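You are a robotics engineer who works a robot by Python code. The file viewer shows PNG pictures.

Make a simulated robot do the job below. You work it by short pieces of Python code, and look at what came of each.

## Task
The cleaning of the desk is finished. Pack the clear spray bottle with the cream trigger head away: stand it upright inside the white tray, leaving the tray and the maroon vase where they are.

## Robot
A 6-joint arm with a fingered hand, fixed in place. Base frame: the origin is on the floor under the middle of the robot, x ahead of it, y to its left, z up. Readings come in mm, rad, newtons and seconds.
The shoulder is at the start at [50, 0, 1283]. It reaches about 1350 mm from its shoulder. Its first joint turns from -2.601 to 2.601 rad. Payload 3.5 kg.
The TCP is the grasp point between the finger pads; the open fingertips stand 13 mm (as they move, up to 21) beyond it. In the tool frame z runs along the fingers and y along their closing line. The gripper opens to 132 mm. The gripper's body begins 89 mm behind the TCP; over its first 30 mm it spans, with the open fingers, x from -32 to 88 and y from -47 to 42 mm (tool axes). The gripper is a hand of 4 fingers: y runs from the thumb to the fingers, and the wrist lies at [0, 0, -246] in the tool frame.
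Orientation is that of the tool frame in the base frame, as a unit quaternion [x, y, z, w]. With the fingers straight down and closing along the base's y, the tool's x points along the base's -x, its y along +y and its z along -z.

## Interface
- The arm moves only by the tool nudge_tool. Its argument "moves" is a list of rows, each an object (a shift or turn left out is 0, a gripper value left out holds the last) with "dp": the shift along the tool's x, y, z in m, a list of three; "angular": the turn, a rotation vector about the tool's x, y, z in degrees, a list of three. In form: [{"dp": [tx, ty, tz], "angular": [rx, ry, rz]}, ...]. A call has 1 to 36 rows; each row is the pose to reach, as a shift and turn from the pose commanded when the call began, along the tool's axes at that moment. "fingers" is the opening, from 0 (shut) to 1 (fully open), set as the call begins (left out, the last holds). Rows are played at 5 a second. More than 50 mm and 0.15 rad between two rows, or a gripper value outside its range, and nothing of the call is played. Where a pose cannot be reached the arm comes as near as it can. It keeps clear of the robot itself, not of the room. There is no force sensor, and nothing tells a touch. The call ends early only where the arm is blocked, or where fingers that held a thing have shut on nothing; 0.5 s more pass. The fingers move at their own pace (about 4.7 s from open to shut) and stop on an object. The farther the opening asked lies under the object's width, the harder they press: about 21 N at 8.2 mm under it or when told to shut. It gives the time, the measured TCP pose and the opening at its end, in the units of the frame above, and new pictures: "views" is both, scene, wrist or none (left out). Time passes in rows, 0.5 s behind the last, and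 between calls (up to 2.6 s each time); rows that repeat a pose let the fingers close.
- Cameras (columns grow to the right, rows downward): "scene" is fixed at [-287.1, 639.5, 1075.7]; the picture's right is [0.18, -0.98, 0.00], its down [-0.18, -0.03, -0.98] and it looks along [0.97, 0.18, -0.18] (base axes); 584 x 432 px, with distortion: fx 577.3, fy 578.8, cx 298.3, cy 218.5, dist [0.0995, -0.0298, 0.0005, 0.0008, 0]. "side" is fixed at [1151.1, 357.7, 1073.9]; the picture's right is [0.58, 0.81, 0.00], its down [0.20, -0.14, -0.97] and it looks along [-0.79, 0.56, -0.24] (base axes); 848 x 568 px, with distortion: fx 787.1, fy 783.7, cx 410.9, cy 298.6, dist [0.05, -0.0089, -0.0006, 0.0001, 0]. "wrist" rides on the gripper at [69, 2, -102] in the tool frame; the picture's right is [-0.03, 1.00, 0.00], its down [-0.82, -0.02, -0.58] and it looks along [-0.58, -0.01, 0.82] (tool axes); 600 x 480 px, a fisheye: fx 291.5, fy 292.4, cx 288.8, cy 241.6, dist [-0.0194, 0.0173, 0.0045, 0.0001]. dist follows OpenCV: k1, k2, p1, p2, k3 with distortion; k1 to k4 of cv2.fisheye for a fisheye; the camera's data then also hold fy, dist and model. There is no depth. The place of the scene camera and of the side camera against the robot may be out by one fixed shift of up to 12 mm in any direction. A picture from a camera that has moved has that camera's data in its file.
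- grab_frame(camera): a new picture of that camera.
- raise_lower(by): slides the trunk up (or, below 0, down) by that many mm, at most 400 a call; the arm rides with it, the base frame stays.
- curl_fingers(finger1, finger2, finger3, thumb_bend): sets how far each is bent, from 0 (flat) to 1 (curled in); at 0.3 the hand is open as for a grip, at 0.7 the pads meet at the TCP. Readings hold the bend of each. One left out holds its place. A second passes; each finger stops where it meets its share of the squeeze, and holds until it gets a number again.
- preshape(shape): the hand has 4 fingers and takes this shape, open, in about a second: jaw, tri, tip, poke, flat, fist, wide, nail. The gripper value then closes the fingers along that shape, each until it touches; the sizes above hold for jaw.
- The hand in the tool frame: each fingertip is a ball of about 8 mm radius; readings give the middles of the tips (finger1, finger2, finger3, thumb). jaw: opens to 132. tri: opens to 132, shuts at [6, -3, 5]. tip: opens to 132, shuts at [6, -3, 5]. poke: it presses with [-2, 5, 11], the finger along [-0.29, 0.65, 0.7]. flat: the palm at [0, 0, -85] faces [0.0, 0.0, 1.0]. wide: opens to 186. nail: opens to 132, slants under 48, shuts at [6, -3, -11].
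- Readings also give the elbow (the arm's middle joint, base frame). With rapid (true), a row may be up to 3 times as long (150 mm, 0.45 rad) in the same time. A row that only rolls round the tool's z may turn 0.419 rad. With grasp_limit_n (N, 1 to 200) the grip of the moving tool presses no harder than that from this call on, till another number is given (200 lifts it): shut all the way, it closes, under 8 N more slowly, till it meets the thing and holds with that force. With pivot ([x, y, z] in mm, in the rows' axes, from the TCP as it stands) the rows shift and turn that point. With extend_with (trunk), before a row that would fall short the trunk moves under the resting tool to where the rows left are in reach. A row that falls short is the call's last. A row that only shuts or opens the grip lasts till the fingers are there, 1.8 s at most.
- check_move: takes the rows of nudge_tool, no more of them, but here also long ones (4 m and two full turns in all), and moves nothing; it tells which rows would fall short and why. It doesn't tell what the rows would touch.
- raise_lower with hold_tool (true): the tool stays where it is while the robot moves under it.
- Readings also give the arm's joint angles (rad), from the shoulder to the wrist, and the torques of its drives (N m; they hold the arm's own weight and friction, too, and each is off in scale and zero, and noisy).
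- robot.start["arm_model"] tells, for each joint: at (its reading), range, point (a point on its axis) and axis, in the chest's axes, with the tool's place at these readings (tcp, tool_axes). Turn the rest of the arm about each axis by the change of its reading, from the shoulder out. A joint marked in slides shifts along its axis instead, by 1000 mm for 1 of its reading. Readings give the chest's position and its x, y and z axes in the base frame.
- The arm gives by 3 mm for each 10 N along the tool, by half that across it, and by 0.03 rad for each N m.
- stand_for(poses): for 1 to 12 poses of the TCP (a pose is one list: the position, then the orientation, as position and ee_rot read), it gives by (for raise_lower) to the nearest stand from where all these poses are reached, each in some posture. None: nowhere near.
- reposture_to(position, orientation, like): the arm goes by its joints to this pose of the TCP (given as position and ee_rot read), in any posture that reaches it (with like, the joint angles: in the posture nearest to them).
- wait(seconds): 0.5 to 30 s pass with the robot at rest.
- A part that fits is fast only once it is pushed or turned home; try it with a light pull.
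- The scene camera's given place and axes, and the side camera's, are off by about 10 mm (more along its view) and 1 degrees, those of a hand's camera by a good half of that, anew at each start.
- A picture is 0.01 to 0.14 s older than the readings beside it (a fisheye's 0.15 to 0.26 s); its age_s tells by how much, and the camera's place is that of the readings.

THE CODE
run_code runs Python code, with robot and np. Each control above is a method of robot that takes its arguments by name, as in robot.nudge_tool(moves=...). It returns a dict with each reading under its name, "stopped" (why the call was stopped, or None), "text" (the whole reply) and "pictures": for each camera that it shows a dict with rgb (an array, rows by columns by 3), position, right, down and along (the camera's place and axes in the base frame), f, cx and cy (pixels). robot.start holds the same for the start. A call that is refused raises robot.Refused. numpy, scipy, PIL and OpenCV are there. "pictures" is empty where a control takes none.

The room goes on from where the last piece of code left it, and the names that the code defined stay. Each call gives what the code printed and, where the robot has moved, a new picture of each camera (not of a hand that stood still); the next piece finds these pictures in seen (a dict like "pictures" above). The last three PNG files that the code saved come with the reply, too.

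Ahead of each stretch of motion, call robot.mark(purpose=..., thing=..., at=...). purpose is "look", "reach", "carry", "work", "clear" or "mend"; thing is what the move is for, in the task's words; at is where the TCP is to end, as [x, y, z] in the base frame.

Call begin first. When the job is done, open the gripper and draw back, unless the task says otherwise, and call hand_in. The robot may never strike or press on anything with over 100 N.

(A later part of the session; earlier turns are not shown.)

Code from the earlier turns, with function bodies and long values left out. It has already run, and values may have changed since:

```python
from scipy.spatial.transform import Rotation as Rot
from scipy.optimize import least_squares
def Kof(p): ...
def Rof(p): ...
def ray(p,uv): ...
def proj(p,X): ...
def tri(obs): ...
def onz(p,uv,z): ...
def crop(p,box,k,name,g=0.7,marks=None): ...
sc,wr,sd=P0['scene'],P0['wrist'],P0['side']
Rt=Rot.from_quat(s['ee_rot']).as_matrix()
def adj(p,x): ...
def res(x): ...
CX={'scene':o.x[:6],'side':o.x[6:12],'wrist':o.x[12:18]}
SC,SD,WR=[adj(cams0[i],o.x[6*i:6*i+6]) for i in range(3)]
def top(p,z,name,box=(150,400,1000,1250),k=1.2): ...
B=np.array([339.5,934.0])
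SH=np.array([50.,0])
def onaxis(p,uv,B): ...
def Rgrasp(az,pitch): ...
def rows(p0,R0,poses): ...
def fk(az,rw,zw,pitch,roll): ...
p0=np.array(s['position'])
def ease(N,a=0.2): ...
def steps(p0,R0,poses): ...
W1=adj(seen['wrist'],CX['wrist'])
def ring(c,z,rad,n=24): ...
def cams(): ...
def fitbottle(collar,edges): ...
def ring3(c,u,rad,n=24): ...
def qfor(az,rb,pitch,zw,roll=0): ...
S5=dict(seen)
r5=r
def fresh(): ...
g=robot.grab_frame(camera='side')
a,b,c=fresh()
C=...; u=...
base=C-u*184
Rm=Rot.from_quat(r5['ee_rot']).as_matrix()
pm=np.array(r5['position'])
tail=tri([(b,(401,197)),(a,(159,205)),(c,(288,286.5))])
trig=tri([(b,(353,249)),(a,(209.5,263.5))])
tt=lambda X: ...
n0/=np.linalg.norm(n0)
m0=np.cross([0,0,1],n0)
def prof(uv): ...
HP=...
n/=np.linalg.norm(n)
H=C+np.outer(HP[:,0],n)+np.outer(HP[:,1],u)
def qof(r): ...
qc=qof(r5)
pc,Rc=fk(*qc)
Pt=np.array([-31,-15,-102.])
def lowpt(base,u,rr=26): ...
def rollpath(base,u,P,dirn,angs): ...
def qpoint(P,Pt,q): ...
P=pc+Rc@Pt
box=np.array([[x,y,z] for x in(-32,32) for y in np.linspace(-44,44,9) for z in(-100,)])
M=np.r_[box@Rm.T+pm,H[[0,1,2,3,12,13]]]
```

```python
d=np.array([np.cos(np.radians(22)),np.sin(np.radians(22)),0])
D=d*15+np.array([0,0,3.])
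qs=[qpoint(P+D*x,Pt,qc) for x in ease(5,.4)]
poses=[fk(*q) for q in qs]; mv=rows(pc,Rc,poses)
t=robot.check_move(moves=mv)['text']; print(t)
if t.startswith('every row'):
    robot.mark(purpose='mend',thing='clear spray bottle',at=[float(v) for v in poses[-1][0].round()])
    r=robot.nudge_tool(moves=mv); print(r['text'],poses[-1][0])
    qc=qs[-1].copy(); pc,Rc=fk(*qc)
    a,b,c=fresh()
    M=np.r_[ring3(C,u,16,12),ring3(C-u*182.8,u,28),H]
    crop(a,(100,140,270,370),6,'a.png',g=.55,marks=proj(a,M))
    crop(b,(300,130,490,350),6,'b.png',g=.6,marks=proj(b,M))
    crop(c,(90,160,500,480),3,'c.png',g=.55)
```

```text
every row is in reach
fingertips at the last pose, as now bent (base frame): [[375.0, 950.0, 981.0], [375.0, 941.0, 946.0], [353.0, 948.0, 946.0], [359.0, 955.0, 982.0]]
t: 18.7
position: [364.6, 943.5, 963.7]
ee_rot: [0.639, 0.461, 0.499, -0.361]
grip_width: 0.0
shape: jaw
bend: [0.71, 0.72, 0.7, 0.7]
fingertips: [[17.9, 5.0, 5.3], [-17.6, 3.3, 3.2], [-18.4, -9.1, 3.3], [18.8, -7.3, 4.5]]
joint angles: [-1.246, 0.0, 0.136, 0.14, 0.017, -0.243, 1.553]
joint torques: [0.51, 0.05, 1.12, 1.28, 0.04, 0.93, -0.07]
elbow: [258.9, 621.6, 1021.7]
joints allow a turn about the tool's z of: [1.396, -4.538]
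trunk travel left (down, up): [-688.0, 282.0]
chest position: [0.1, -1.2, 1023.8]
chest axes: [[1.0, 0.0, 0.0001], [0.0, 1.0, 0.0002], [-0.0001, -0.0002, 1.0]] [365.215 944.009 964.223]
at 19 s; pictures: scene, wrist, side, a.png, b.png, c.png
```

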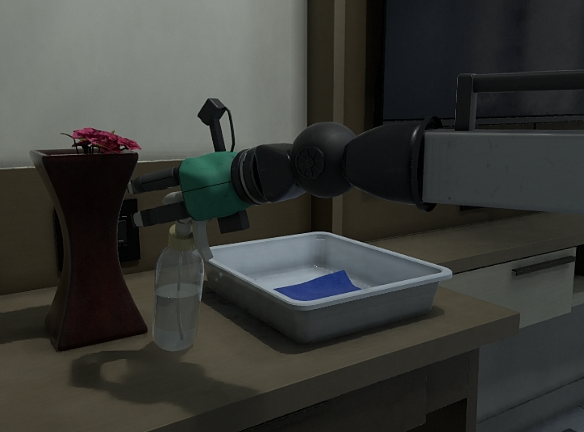

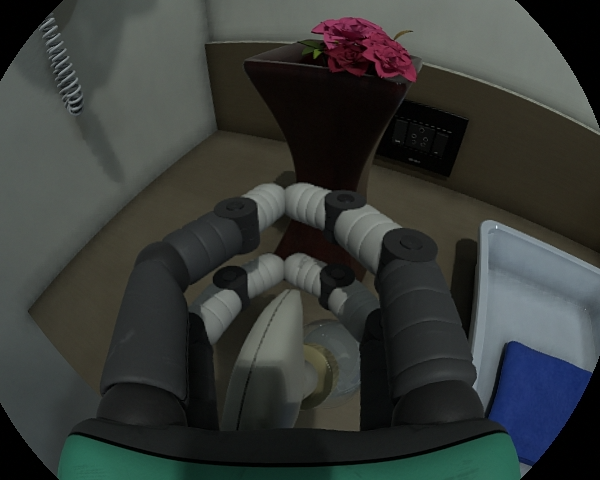

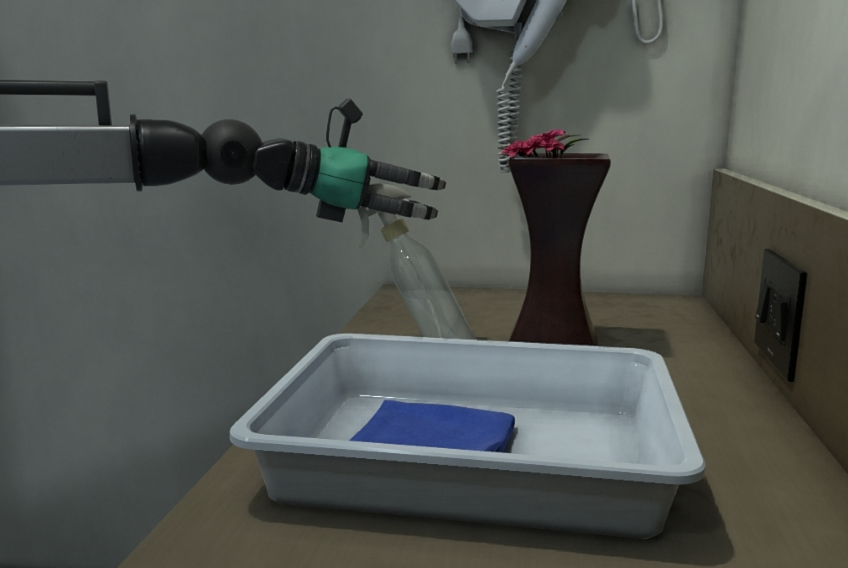

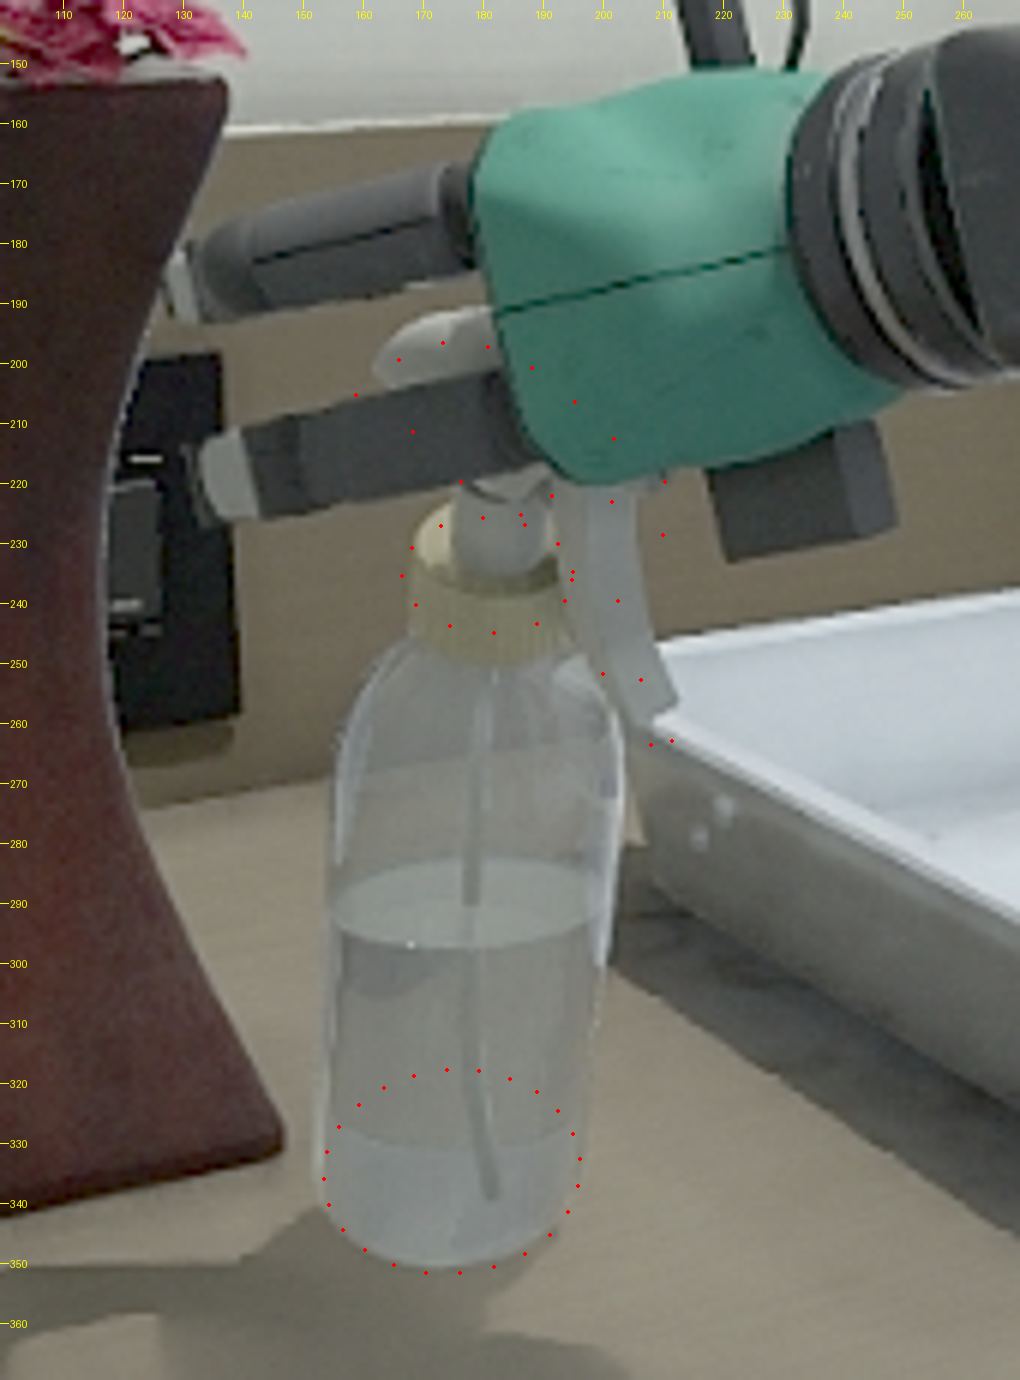

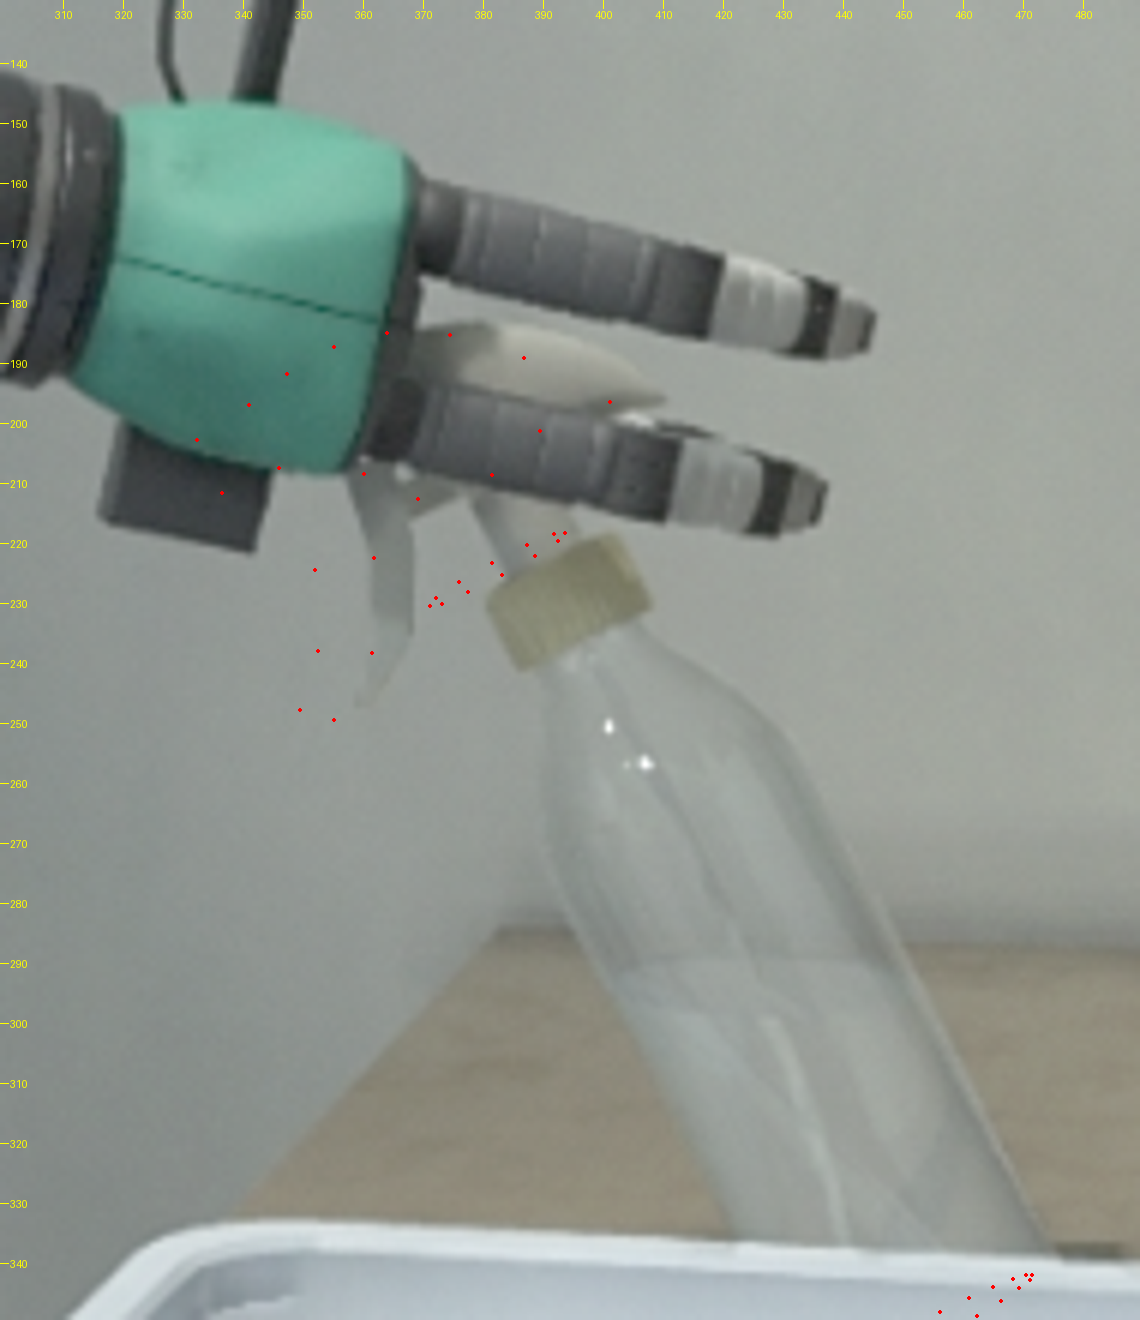

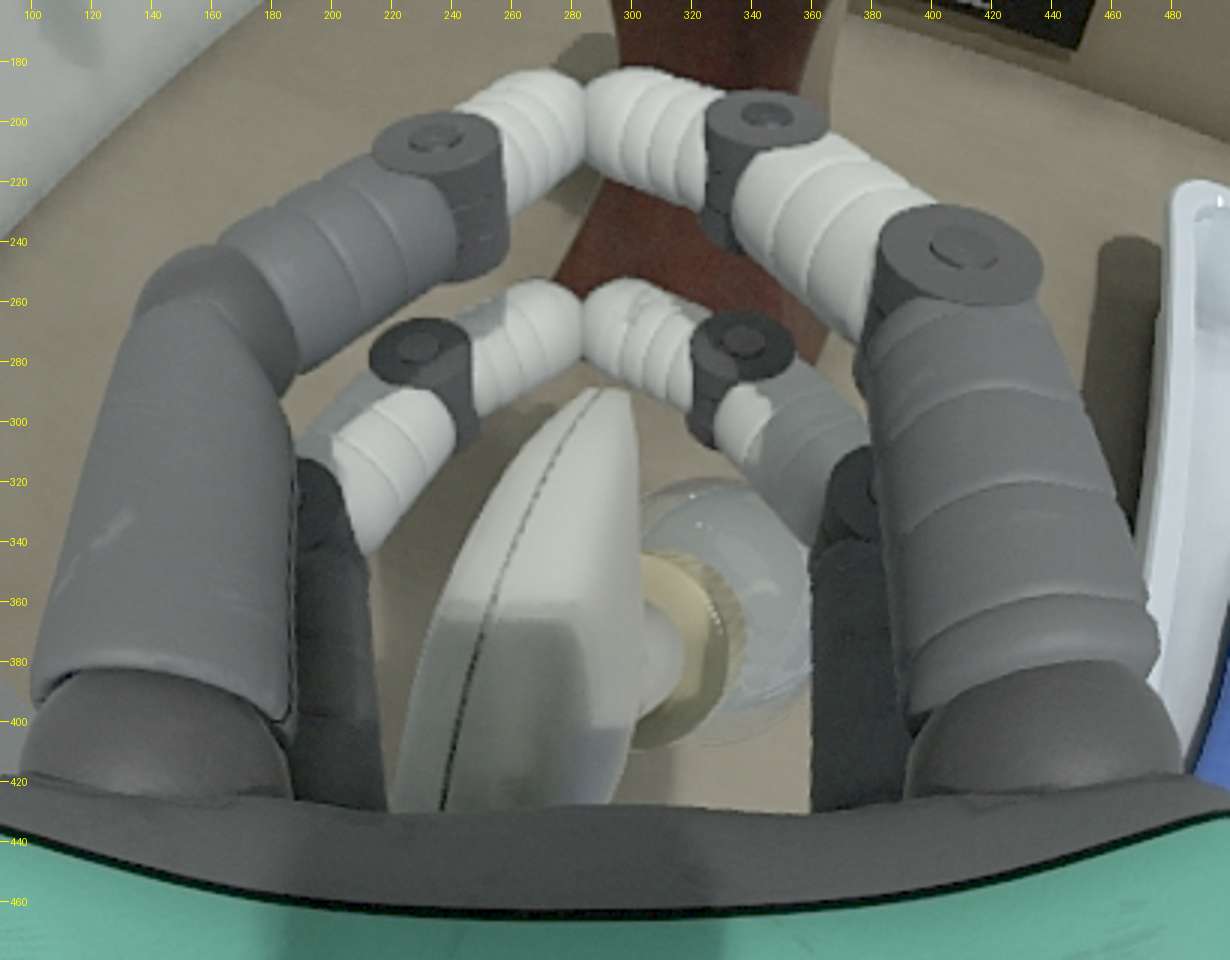

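```python
r6=r; S6=(a,b,c); old=(C,u,base,H)
C,u=fitbottle([(b,(391,223.3)),(a,(181.7,230.7))],
 [(b,(395,280),-1),(b,(408,304),-1),(b,(423,335),-1),(b,(438,267),1),(b,(455,299),1),(b,(474.5,337),1),
  (a,(154.6,275),-1),(a,(153.3,300),-1),(a,(151.7,335),-1),(a,(203.2,275),1),(a,(200.8,300),1),(a,(196.8,331),1)])
base=C-u*184
print(C,u,np.degrees(np.arccos(u[2])),base,np.degrees(np.arctan2(u[1],u[0])))
Rm=Rot.from_quat(r['ee_rot']).as_matrix(); pm=np.array(r['position'])
tail=tri([(b,(410,196)),(a,(162,201)),(c,(292.5,289))]); print(tail)
n=C-tail[0]; n-=u*(n@u); n/=np.linalg.norm(n)
H=C+np.outer(HP[:,0],n)+np.outer(HP[:,1],u); print(np.array([tt(h) for h in H[:8]]))
M=np.r_[ring3(C,u,16,12),ring3(C-u*182.8,u,28),H]
print('lowest',ring3(C-u*182.8,u,28)[:,2].min())
crop(a,(100,140,270,370),6,'a.png',g=.55,marks=proj(a,M))
crop(c,(90,160,500,480),3,'c.png',g=.55,marks=proj(c,M))
print('vase corners',onz(SC,(146.5,331),759),onz(SC,(57,351),759),onz(W1,(333,317),759),onz(W1,(286,294),759))
for v in (159,170,180,190,200,215,230,260):
    row=sd['rgb'][v,495:620].astype(float); i=np.where(row[:,1]<55)[0]; print(v,i.min()+495,i.max()+495,onaxis(SD,(i.max()+495,v),np.array([538.4,1072.3])))
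```

```text
res [ 0.2  0.1  0.4 -0.2  0.9  1.7  0.8 -1.5 -0.7 -0.5 -0.6 -0.9 -1.1  1.1  1.6  0.8] rad 28.63688608709739
[352.533 893.87  931.692] [-0.417 -0.258  0.872] 29.34461181177413 [429.229 941.288 771.302] -148.27345768134282
(array([358.5, 919.4, 964.9]), [1.0, 0.5, 0.8])
[[ -30.3  -16.8 -104.4]
 [ -21.   -15.9  -95.3]
 [ -13.1  -15.6  -88.8]
 [  -5.6  -14.5  -80.4]
 [  -0.2  -12.6  -70.4]
 [   2.1   -9.4  -57.9]
 [   0.7   -4.7  -42.6]
 [  -4.3    1.7  -24.2]]
lowest 758.6855242838097
vase corners [459.3 996.4 759. ] [ 376.1 1080.5  759. ] [449.5 998.7 759. ] [ 372.2 1084.9  759. ]
159 509 608 (2.2, 1013.2)
170 510 607 (2.5, 1000.6)
180 514 603 (6.3, 989.1)
190 518 598 (11.2, 977.4)
200 521 594 (15.0, 965.6)
215 525 589 (19.7, 947.8)
230 529 584 (24.5, 929.8)
260 531 579 (28.3, 893.3)
at 19 s; pictures: a.png, c.png
```

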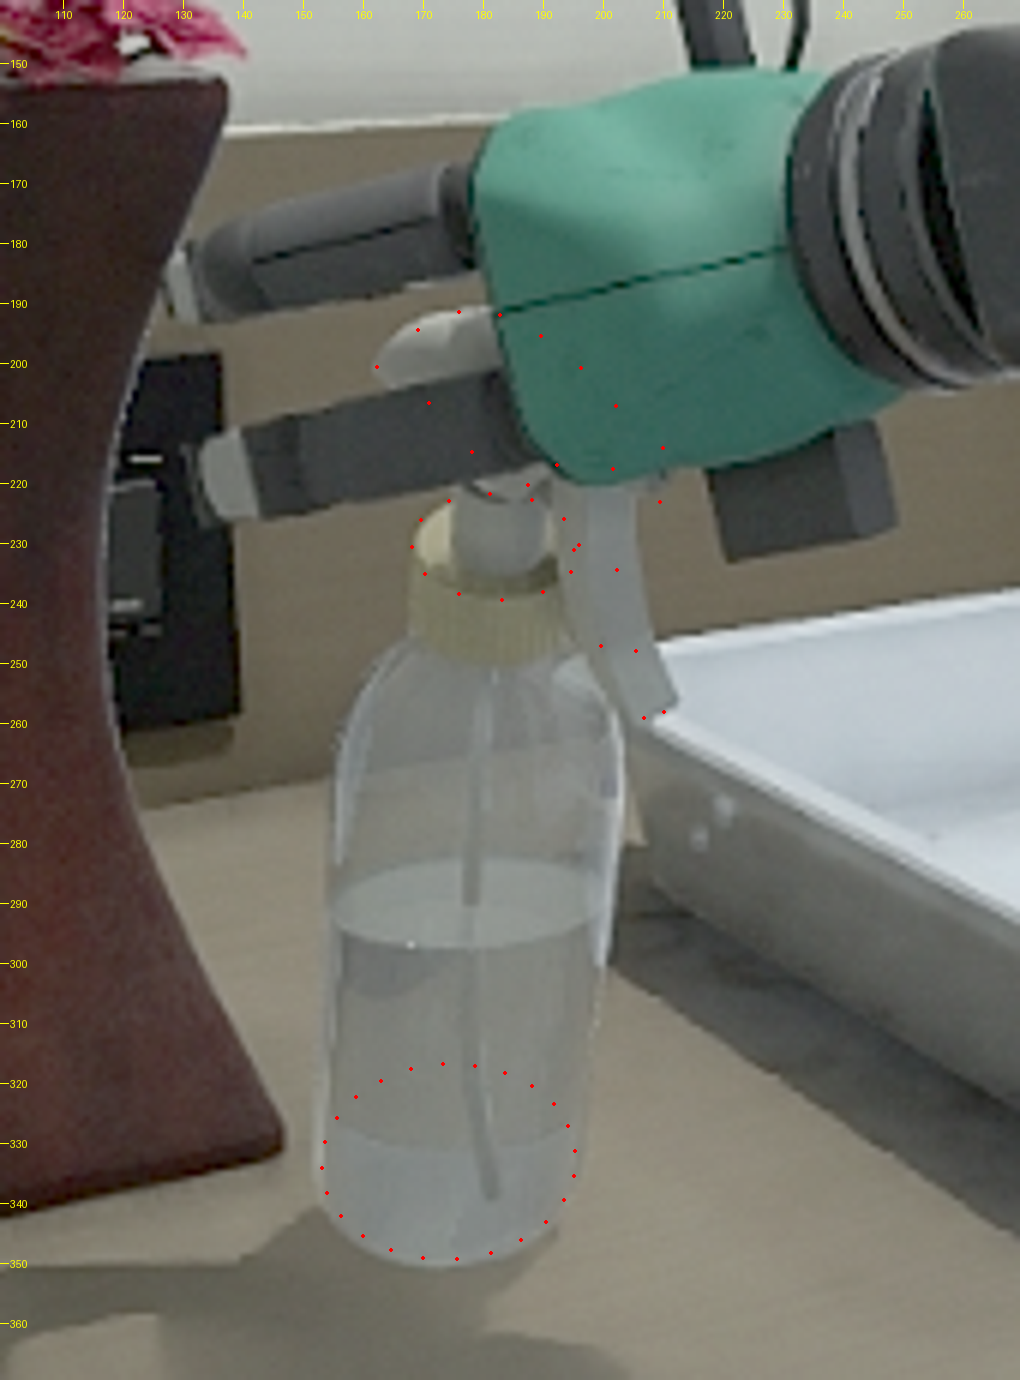

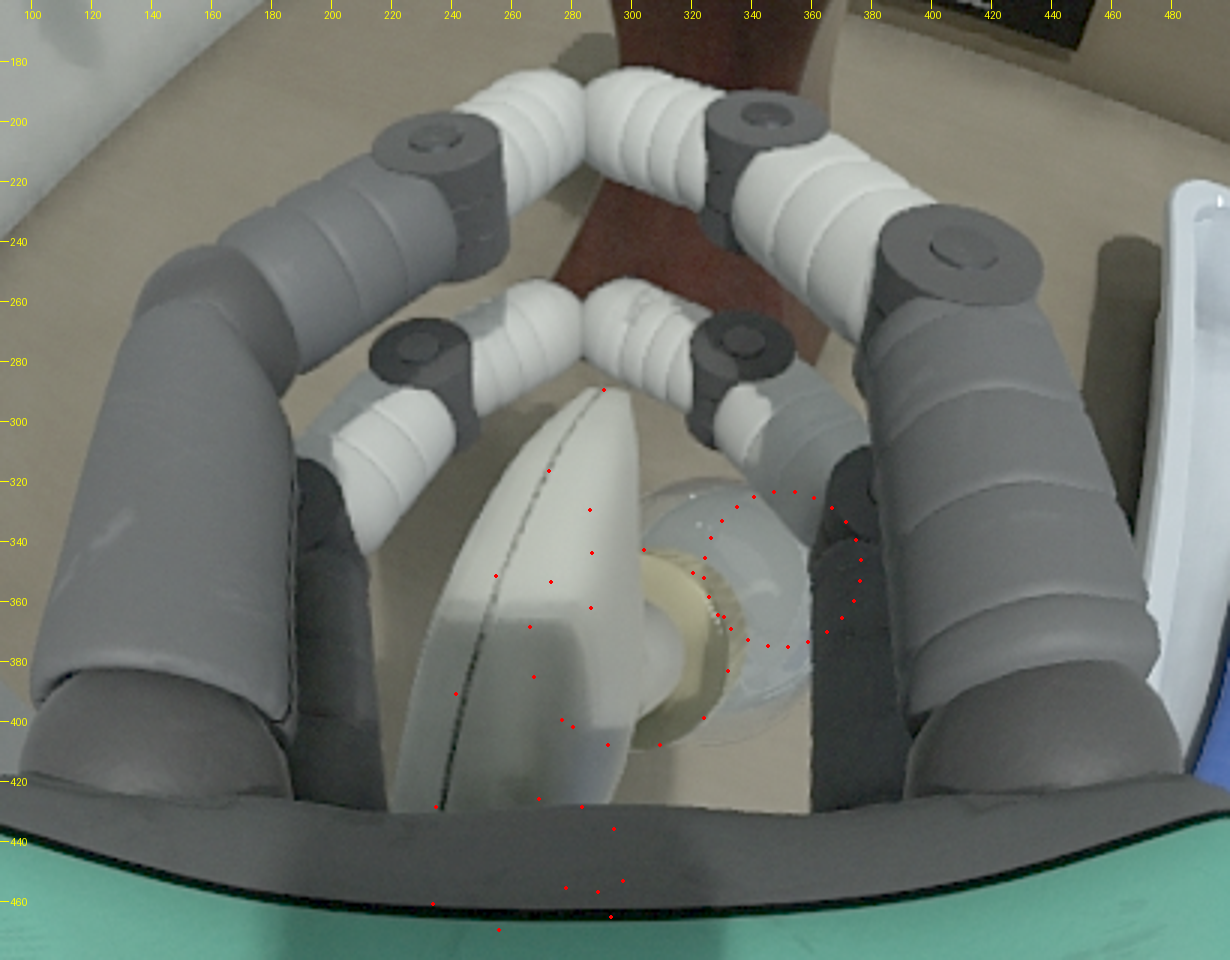

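```python
Pt=np.array([-18,-15,-93.]); P=pc+Rc@Pt; Pm=pm+Rm@Pt
d=np.array([np.cos(np.radians(15)),np.sin(np.radians(15)),0])
e=ease(9,.35)
path=rollpath(base,u,Pm,d,np.radians(10)*e)
qs=[qpoint(P+(PP-Pm)-np.array([0,0,2.0])*x,Pt,qc) for (bb,uu,PP),x in zip(path,e)]
print(path[-1],path[-1][2]-Pm,np.degrees(qs[-1][3]))
poses=[fk(*q) for q in qs]; mv=rows(pc,Rc,poses)
t=robot.check_move(moves=mv)['text']; print(t)
if t.startswith('every row'):
    robot.mark(purpose='mend',thing='clear spray bottle',at=[float(v) for v in poses[-1][0].round()])
    r=robot.nudge_tool(moves=mv); print(r['text'],poses[-1][0])
    qc=qs[-1].copy(); pc,Rc=fk(*qc)
    a,b,c=fresh()
    bb,uu,_=path[-1]
    M=np.r_[ring3(bb+uu*184,uu,16,12),ring3(bb+uu*1.2,uu,28)]
    crop(a,(100,140,270,370),6,'a.png',g=.55,marks=proj(a,M))
    crop(b,(330,130,530,350),6,'b.png',g=.6,marks=proj(b,M))
    crop(c,(90,160,500,480),3,'c.png',g=.55)
```

```text
(array([431.053, 941.776, 767.433]), array([-0.264, -0.217,  0.94 ]), array([357.413, 868.275, 983.783])) [36.789  9.858 15.073] 8.567214910200754
every row is in reach
fingertips at the last pose, as now bent (base frame): [[412.0, 957.0, 1004.0], [409.0, 952.0, 968.0], [397.0, 956.0, 968.0], [401.0, 961.0, 1004.0]]
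t: 21.2
position: [405.6, 951.7, 984.5]
ee_rot: [0.621, 0.435, 0.535, -0.372]
grip_width: 2.1
shape: jaw
bend: [0.71, 0.72, 0.7, 0.69]
fingertips: [[17.9, 5.0, 5.3], [-17.6, 3.3, 3.2], [-18.4, -9.1, 3.3], [17.9, -7.8, 5.4]]
joint angles: [-1.211, 0.0, 0.143, 0.148, 0.054, -0.152, 1.511]
joint torques: [-0.38, 0.0, -0.19, -0.19, 0.11, 1.12, -0.04]
elbow: [286.6, 627.4, 1021.6]
joints allow a turn about the tool's z of: [1.571, -4.538]
trunk travel left (down, up): [-688.0, 282.0]
chest position: [0.2, -1.0, 1023.7]
chest axes: [[1.0, 0.0, 0.0], [0.0, 1.0, 0.0], [0.0, 0.0, 1.0]] [404.916 952.317 985.741]
at 21 s; pictures: scene, wrist, side, a.png, b.png, c.png
```

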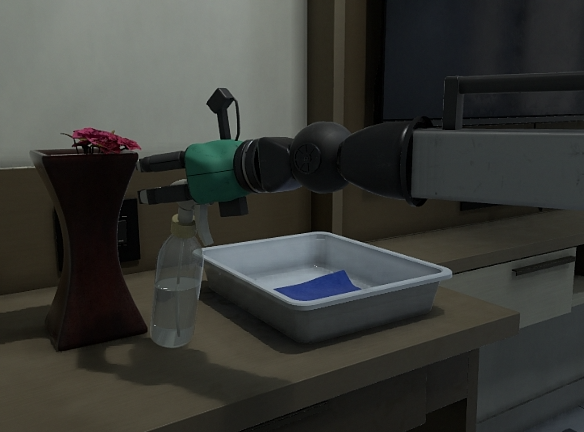

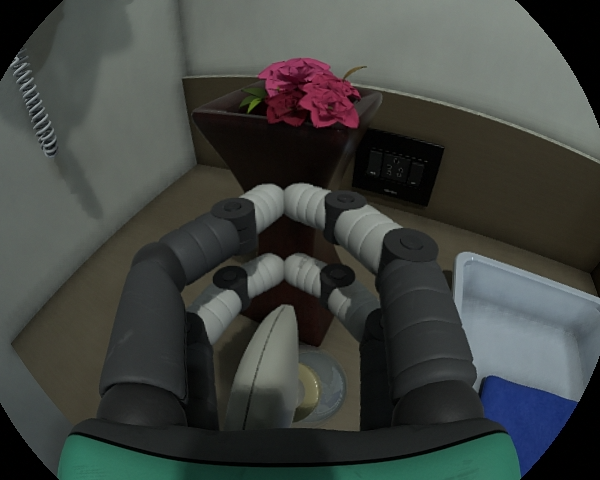

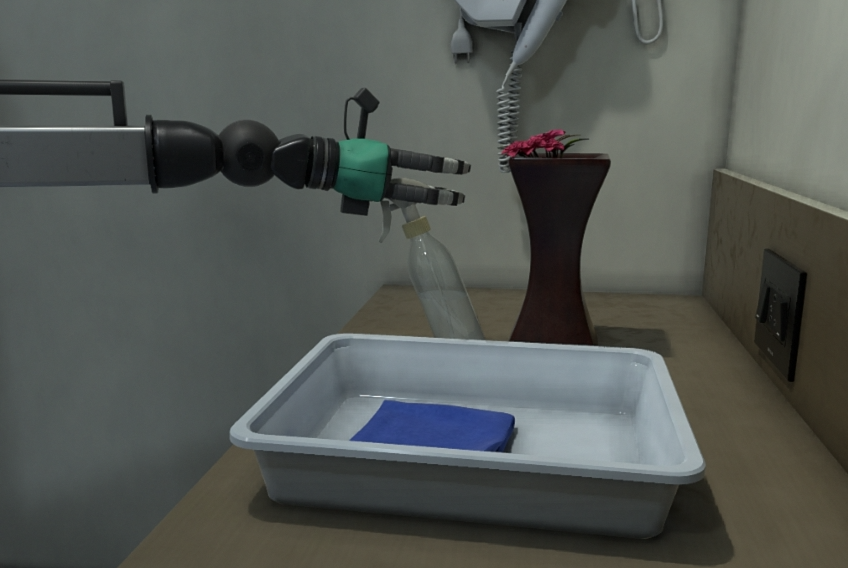

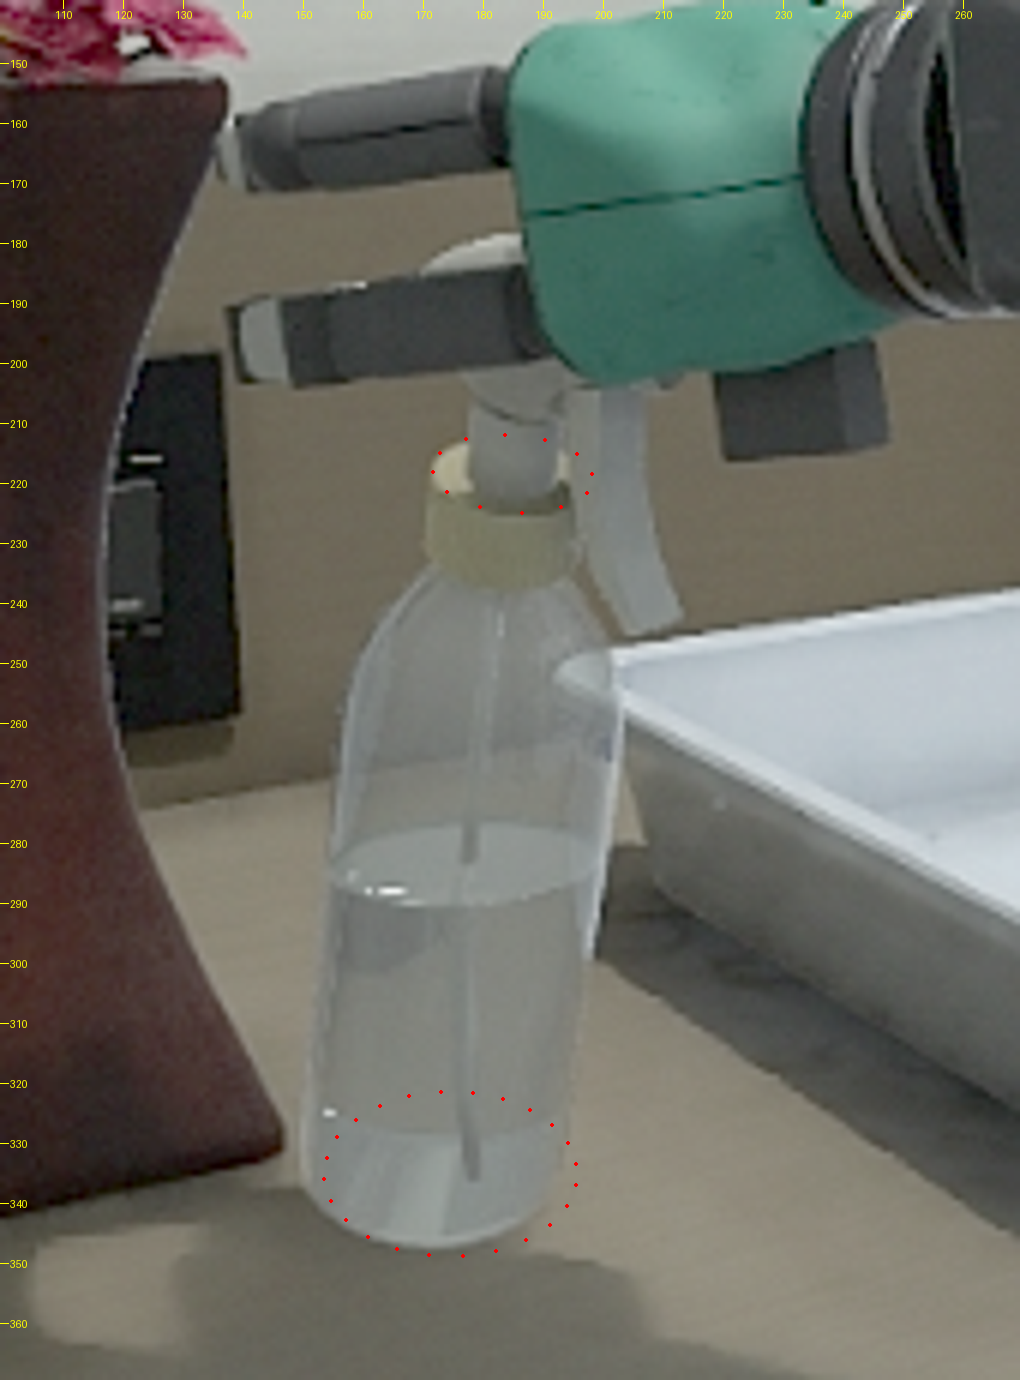

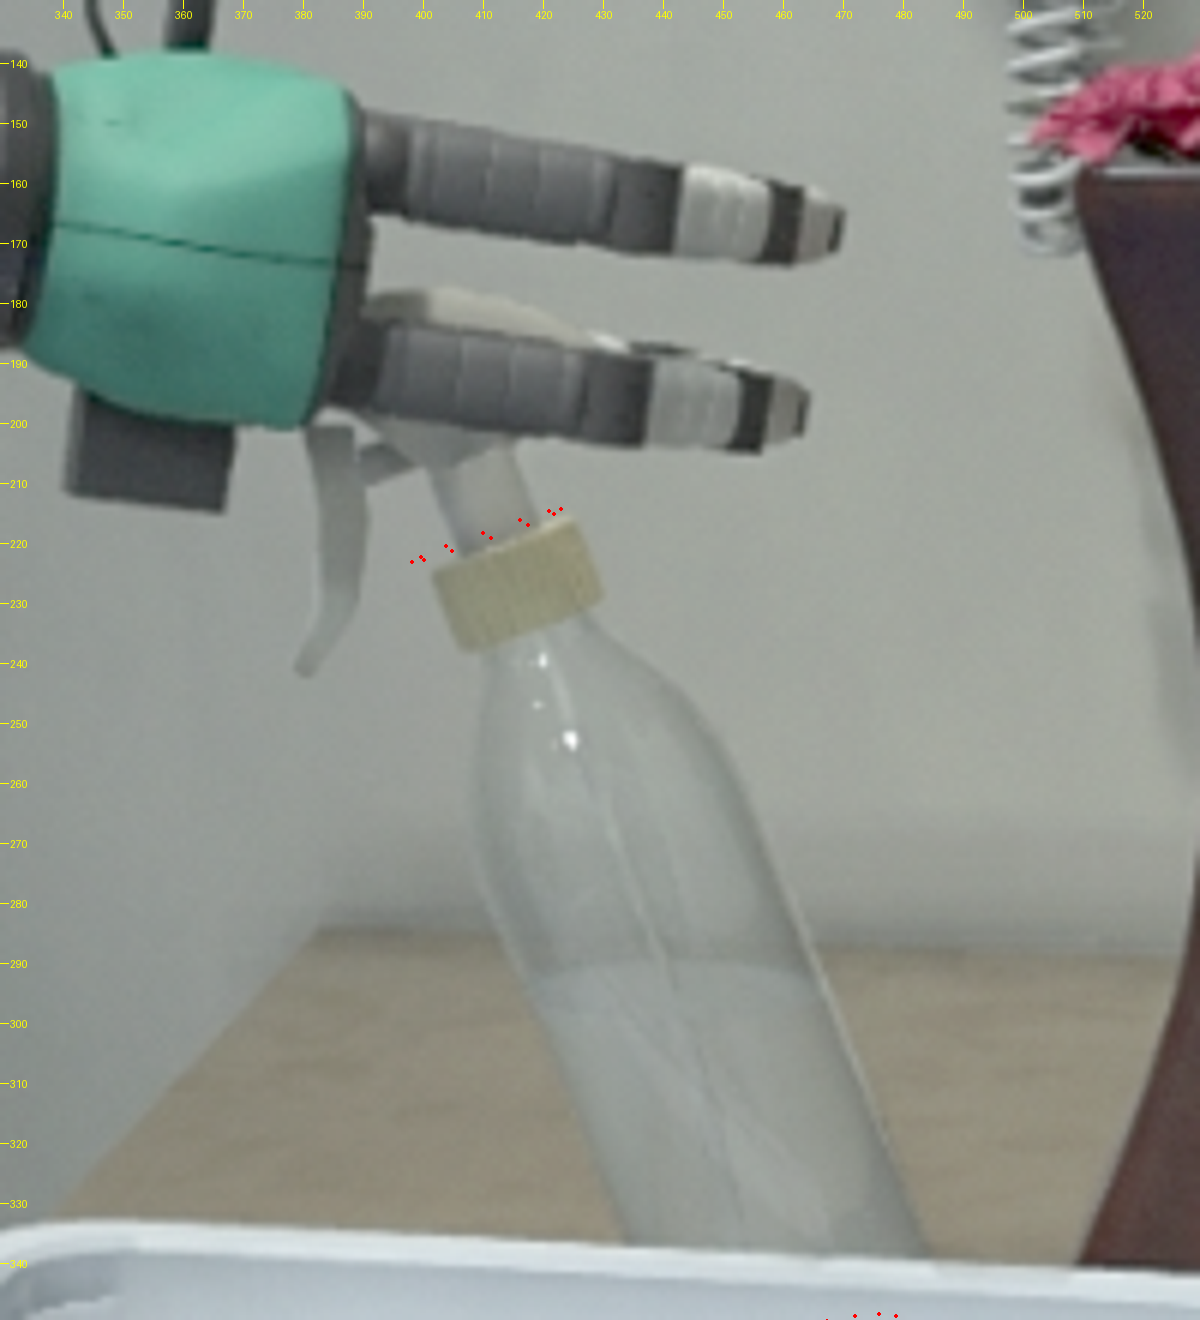

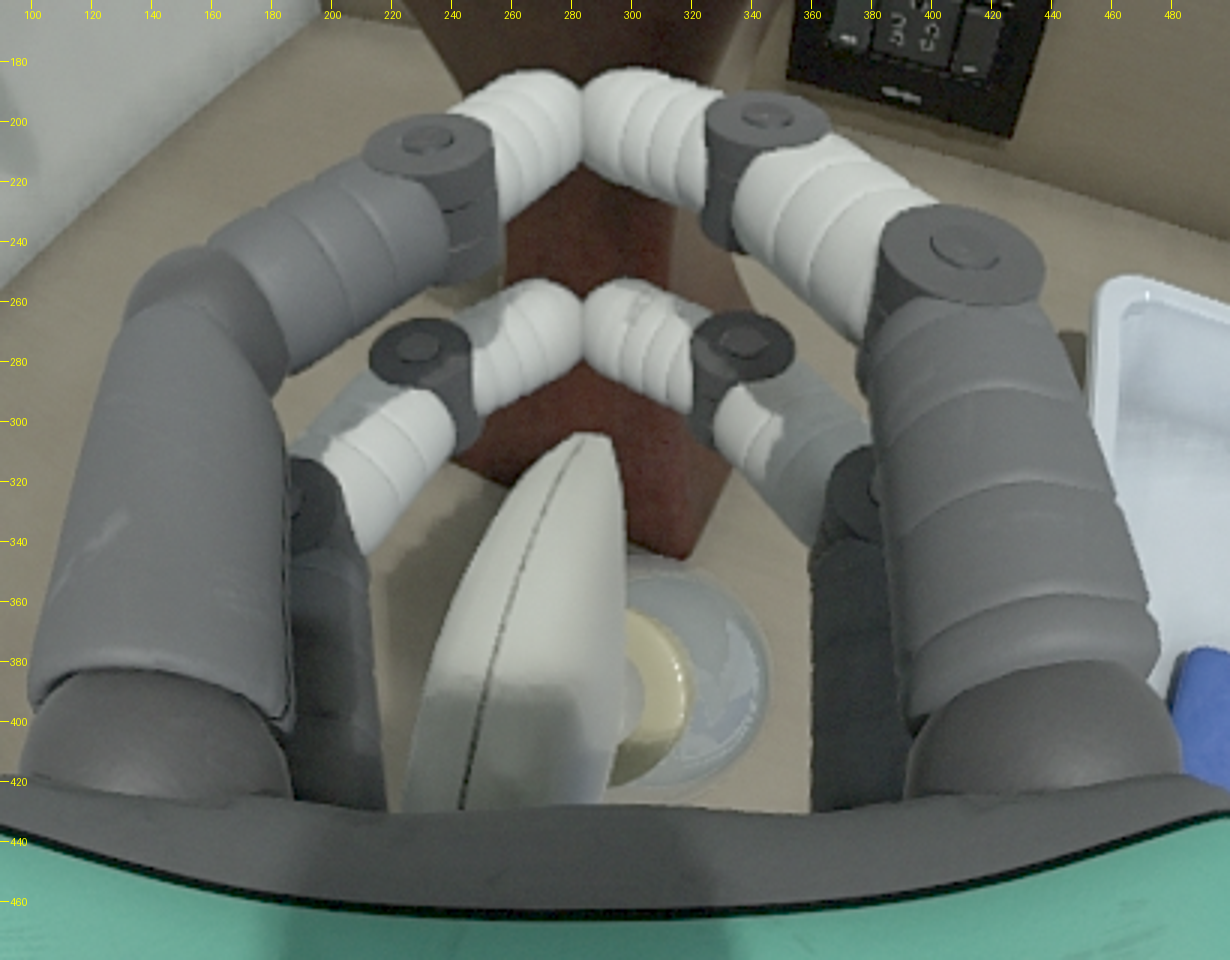

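```python
r7=r; S7=(a,b,c)
C,u=fitbottle([(b,(413,219.7)),(a,(183.8,218.8))],
 [(b,(411,280),-1),(b,(422,304),-1),(b,(434,336),-1),(b,(455,267),1),(b,(468,299),1),(b,(484,337),1),
  (a,(156,265),-1),(a,(153,295),-1),(a,(149.3,332),-1),(a,(202.8,265),1),(a,(198.3,299),1),(a,(194,329),1)])
base=C-u*184
print(C,u,np.degrees(np.arccos(u[2])),base,np.degrees(np.arctan2(u[1],u[0])))
Rm=Rot.from_quat(r['ee_rot']).as_matrix(); pm=np.array(r['position'])
# spin from the tail (wrist) and the trigger tip
def nfrom(obs):
    def nn(t):
        n=np.array([np.cos(t),np.sin(t),0]);n-=u*(n@u);return n/np.linalg.norm(n)
    o=least_squares(lambda x:np.concatenate([proj(p,C+hp[0]*nn(x[0])+hp[1]*u)[0]-uv for p,hp,uv in obs]),[-2.]);print(o.fun,np.degrees(o.x));return nn(o.x[0])
n=nfrom([(c,HP[7],(286,304)),(b,(47.5,-9.5),(380,241.5)),(a,(47.5,-9.5),(209,244))])
H=C+np.outer(HP[:,0],n)+np.outer(HP[:,1],u); print(np.array([tt(h) for h in H[:8]]))
M=np.r_[ring3(C,u,16,12),ring3(C-u*182.8,u,28),H]
print('lowest',ring3(C-u*182.8,u,28)[:,2].min())
crop(c,(90,160,500,480),3,'c.png',g=.55,marks=proj(c,M))
VZ=[759,800,850,893,930,948,966,977,989,1000,1035];VI=[0,13,25,28,24,19,14,10,5,0,-5]
ea=np.array([.741,.672]);eb=np.array([-.672,.741]);V0=np.array([452.,995.])
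def vdist(X):
    i=np.interp(X[2],VZ,VI); da=i-(X[:2]-V0)@ea; db=i-(X[:2]-V0)@eb
    return np.hypot(max(da,0),max(db,0))
HB=np.array([[x,y,z] for x in(-18,18) for y,z in[(6,5),(-8,5),(21,-8),(-24,-8),(38,-36)]],float)
Pm=pm+Rm@Pt; P=pc+Rc@Pt
for deg in (20,35,45):
    d=np.array([np.cos(np.radians(deg)),np.sin(np.radians(deg)),0]); print('dir',deg)
    for bb,uu,PP in rollpath(base,u,Pm,d,np.radians([4,6,8,10])):
        q=qpoint(P+PP-Pm,Pt,qc);p,R=fk(*q)
        print(bb.round(),round(np.degrees(np.arccos(uu[2])),1),round(np.degrees(np.arctan2(uu[1],uu[0]))),(PP-Pm).round(1),np.degrees(q[3]).round(1),round(min(vdist(X) for X in HB@R.T+p)-8,1))
```

```text
res [-0.6  0.1  0.6  0.2 -0.1  1.5  0.5 -1.5 -1.   0.3 -0.2 -0.6 -1.   0.8  1.   0.7] rad 28.66805413955497
[384.069 903.398 939.161] [-0.288 -0.246  0.925] 22.292615967084455 [437.147 948.724 768.914] -139.50426963179862
[-0.242  4.423 -1.017  0.219  0.097 -0.062] [-120.19]
[[ -27.9  -18.3 -106.4]
 [ -20.3  -17.   -95.8]
 [ -13.5  -16.3  -88.2]
 [  -7.6  -15.   -78.7]
 [  -4.1  -13.3  -67.8]
 [  -4.1  -10.8  -55. ]
 [  -8.3   -7.4  -39.8]
 [ -16.8   -3.   -22.1]]
lowest 759.4112261903239
dir 20
[438. 949. 767.] 18.6 -135 [14.7  5.4  5. ] 6.7 31.1
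[438. 949. 767.] 16.8 -133 [22.2  8.1  7.1] 5.9 24.5
[438. 949. 766.] 15.0 -129 [29.7 10.8  8.9] 5.2 19.0
[438. 949. 765.] 13.4 -125 [37.3 13.6 10.5] 4.6 13.7
dir 35
[438. 949. 767.] 18.3 -138 [12.8  9.   5.5] 6.5 29.4
[438. 949. 766.] 16.3 -138 [19.4 13.6  7.8] 5.6 21.4
[438. 949. 765.] 14.3 -137 [26.  18.2  9.9] 4.8 13.5
[438. 949. 765.] 12.4 -135 [32.6 22.8 11.7] 4.1 6.2
dir 45
[438. 949. 767.] 18.3 -140 [11.1 11.1  5.6] 6.4 29.2
[438. 949. 766.] 16.3 -141 [16.7 16.7  8. ] 5.5 20.9
[438. 950. 765.] 14.3 -142 [22.4 22.4 10.2] 4.7 12.6
[438. 950. 765.] 12.3 -143 [28.2 28.2 12. ] 4.0 4.3
at 21 s; pictures: c.png
```

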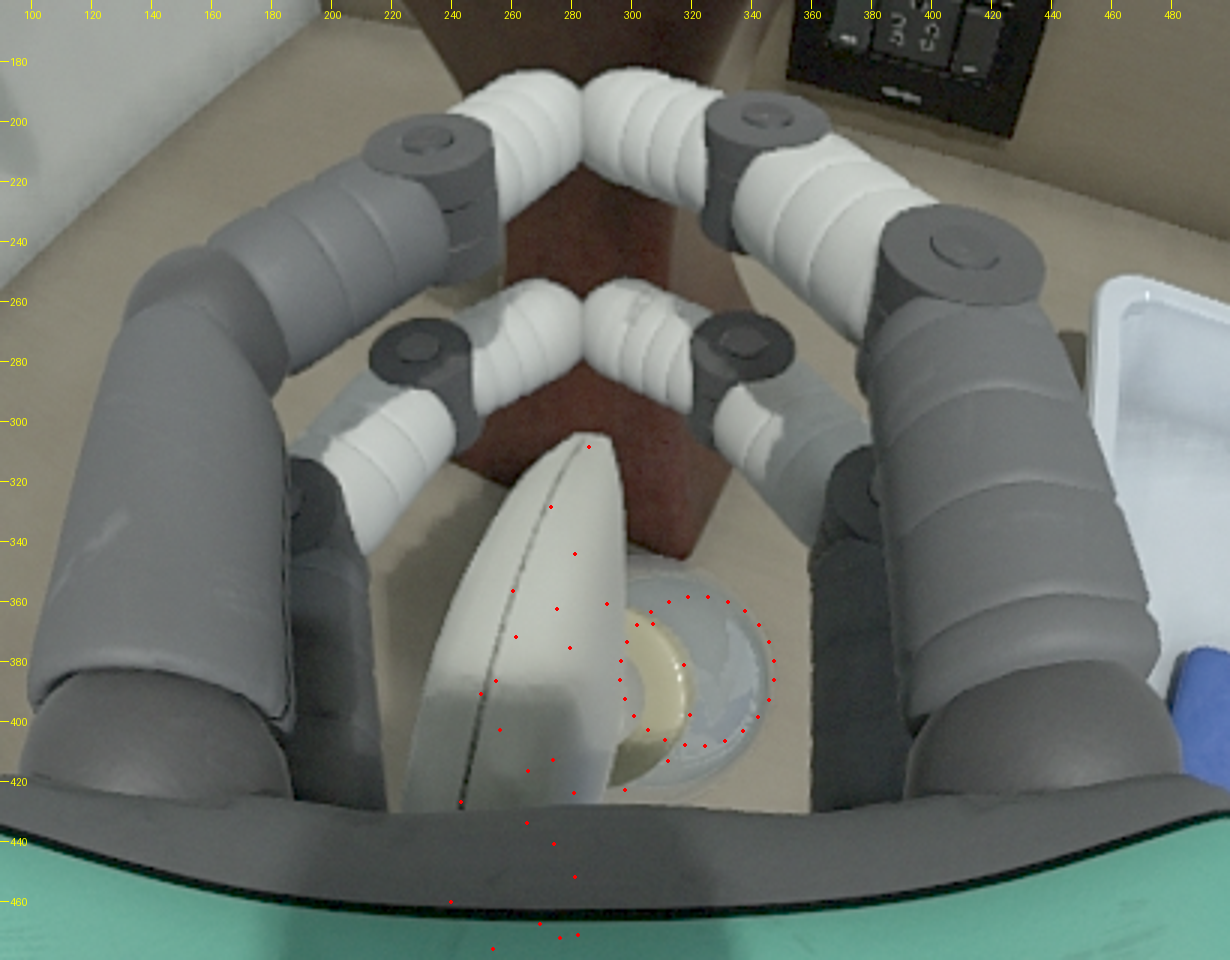

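```python
d=np.array([np.cos(np.radians(20)),np.sin(np.radians(20)),0])
e=ease(8,.35)
path=rollpath(base,u,Pm,d,np.radians(8)*e)
qs=[qpoint(P+(PP-Pm)-np.array([0,0,0.3])*x,Pt,qc) for (bb,uu,PP),x in zip(path,e)]
poses=[fk(*q) for q in qs]; mv=rows(pc,Rc,poses)
t=robot.check_move(moves=mv)['text']; print(t)
if t.startswith('every row'):
    robot.mark(purpose='mend',thing='clear spray bottle',at=[float(v) for v in poses[-1][0].round()])
    r=robot.nudge_tool(moves=mv); print(r['text'],poses[-1][0])
    qc=qs[-1].copy(); pc,Rc=fk(*qc)
    a,b,c=fresh()
    bb,uu,_=path[-1]
    M=np.r_[ring3(bb+uu*184,uu,16,12),ring3(bb+uu*1.2,uu,28)]
    crop(a,(100,130,270,360),6,'a.png',g=.55,marks=proj(a,M))
    crop(b,(340,120,540,350),6,'b.png',g=.6,marks=proj(b,M))
```

```text
every row is in reach
fingertips at the last pose, as now bent (base frame): [[443.0, 965.0, 1018.0], [441.0, 962.0, 982.0], [429.0, 967.0, 982.0], [431.0, 970.0, 1019.0]]
t: 23.3
position: [435.7, 957.5, 995.1]
ee_rot: [0.618, 0.418, 0.551, -0.375]
grip_width: 0.3
shape: jaw
bend: [0.71, 0.71, 0.7, 0.7]
fingertips: [[18.2, 5.3, 4.7], [-18.1, 5.3, 4.7], [-18.4, -8.3, 5.2], [19.3, -6.6, 5.5]]
joint angles: [-1.187, 0.0, 0.152, 0.157, 0.044, -0.112, 1.529]
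joint torques: [0.69, -0.02, 2.29, 2.6, -0.21, -0.12, -0.12]
elbow: [308.9, 640.3, 1023.4]
joints allow a turn about the tool's z of: [1.571, -4.712]
trunk travel left (down, up): [-688.0, 282.0]
chest position: [-0.3, -0.9, 1022.6]
chest axes: [[1.0, 0.0, 0.0004], [0.0, 1.0, 0.0009], [-0.0004, -0.0009, 1.0]] [436.59  961.543 999.763]
at 23 s; pictures: scene, wrist, side, a.png, b.png
```

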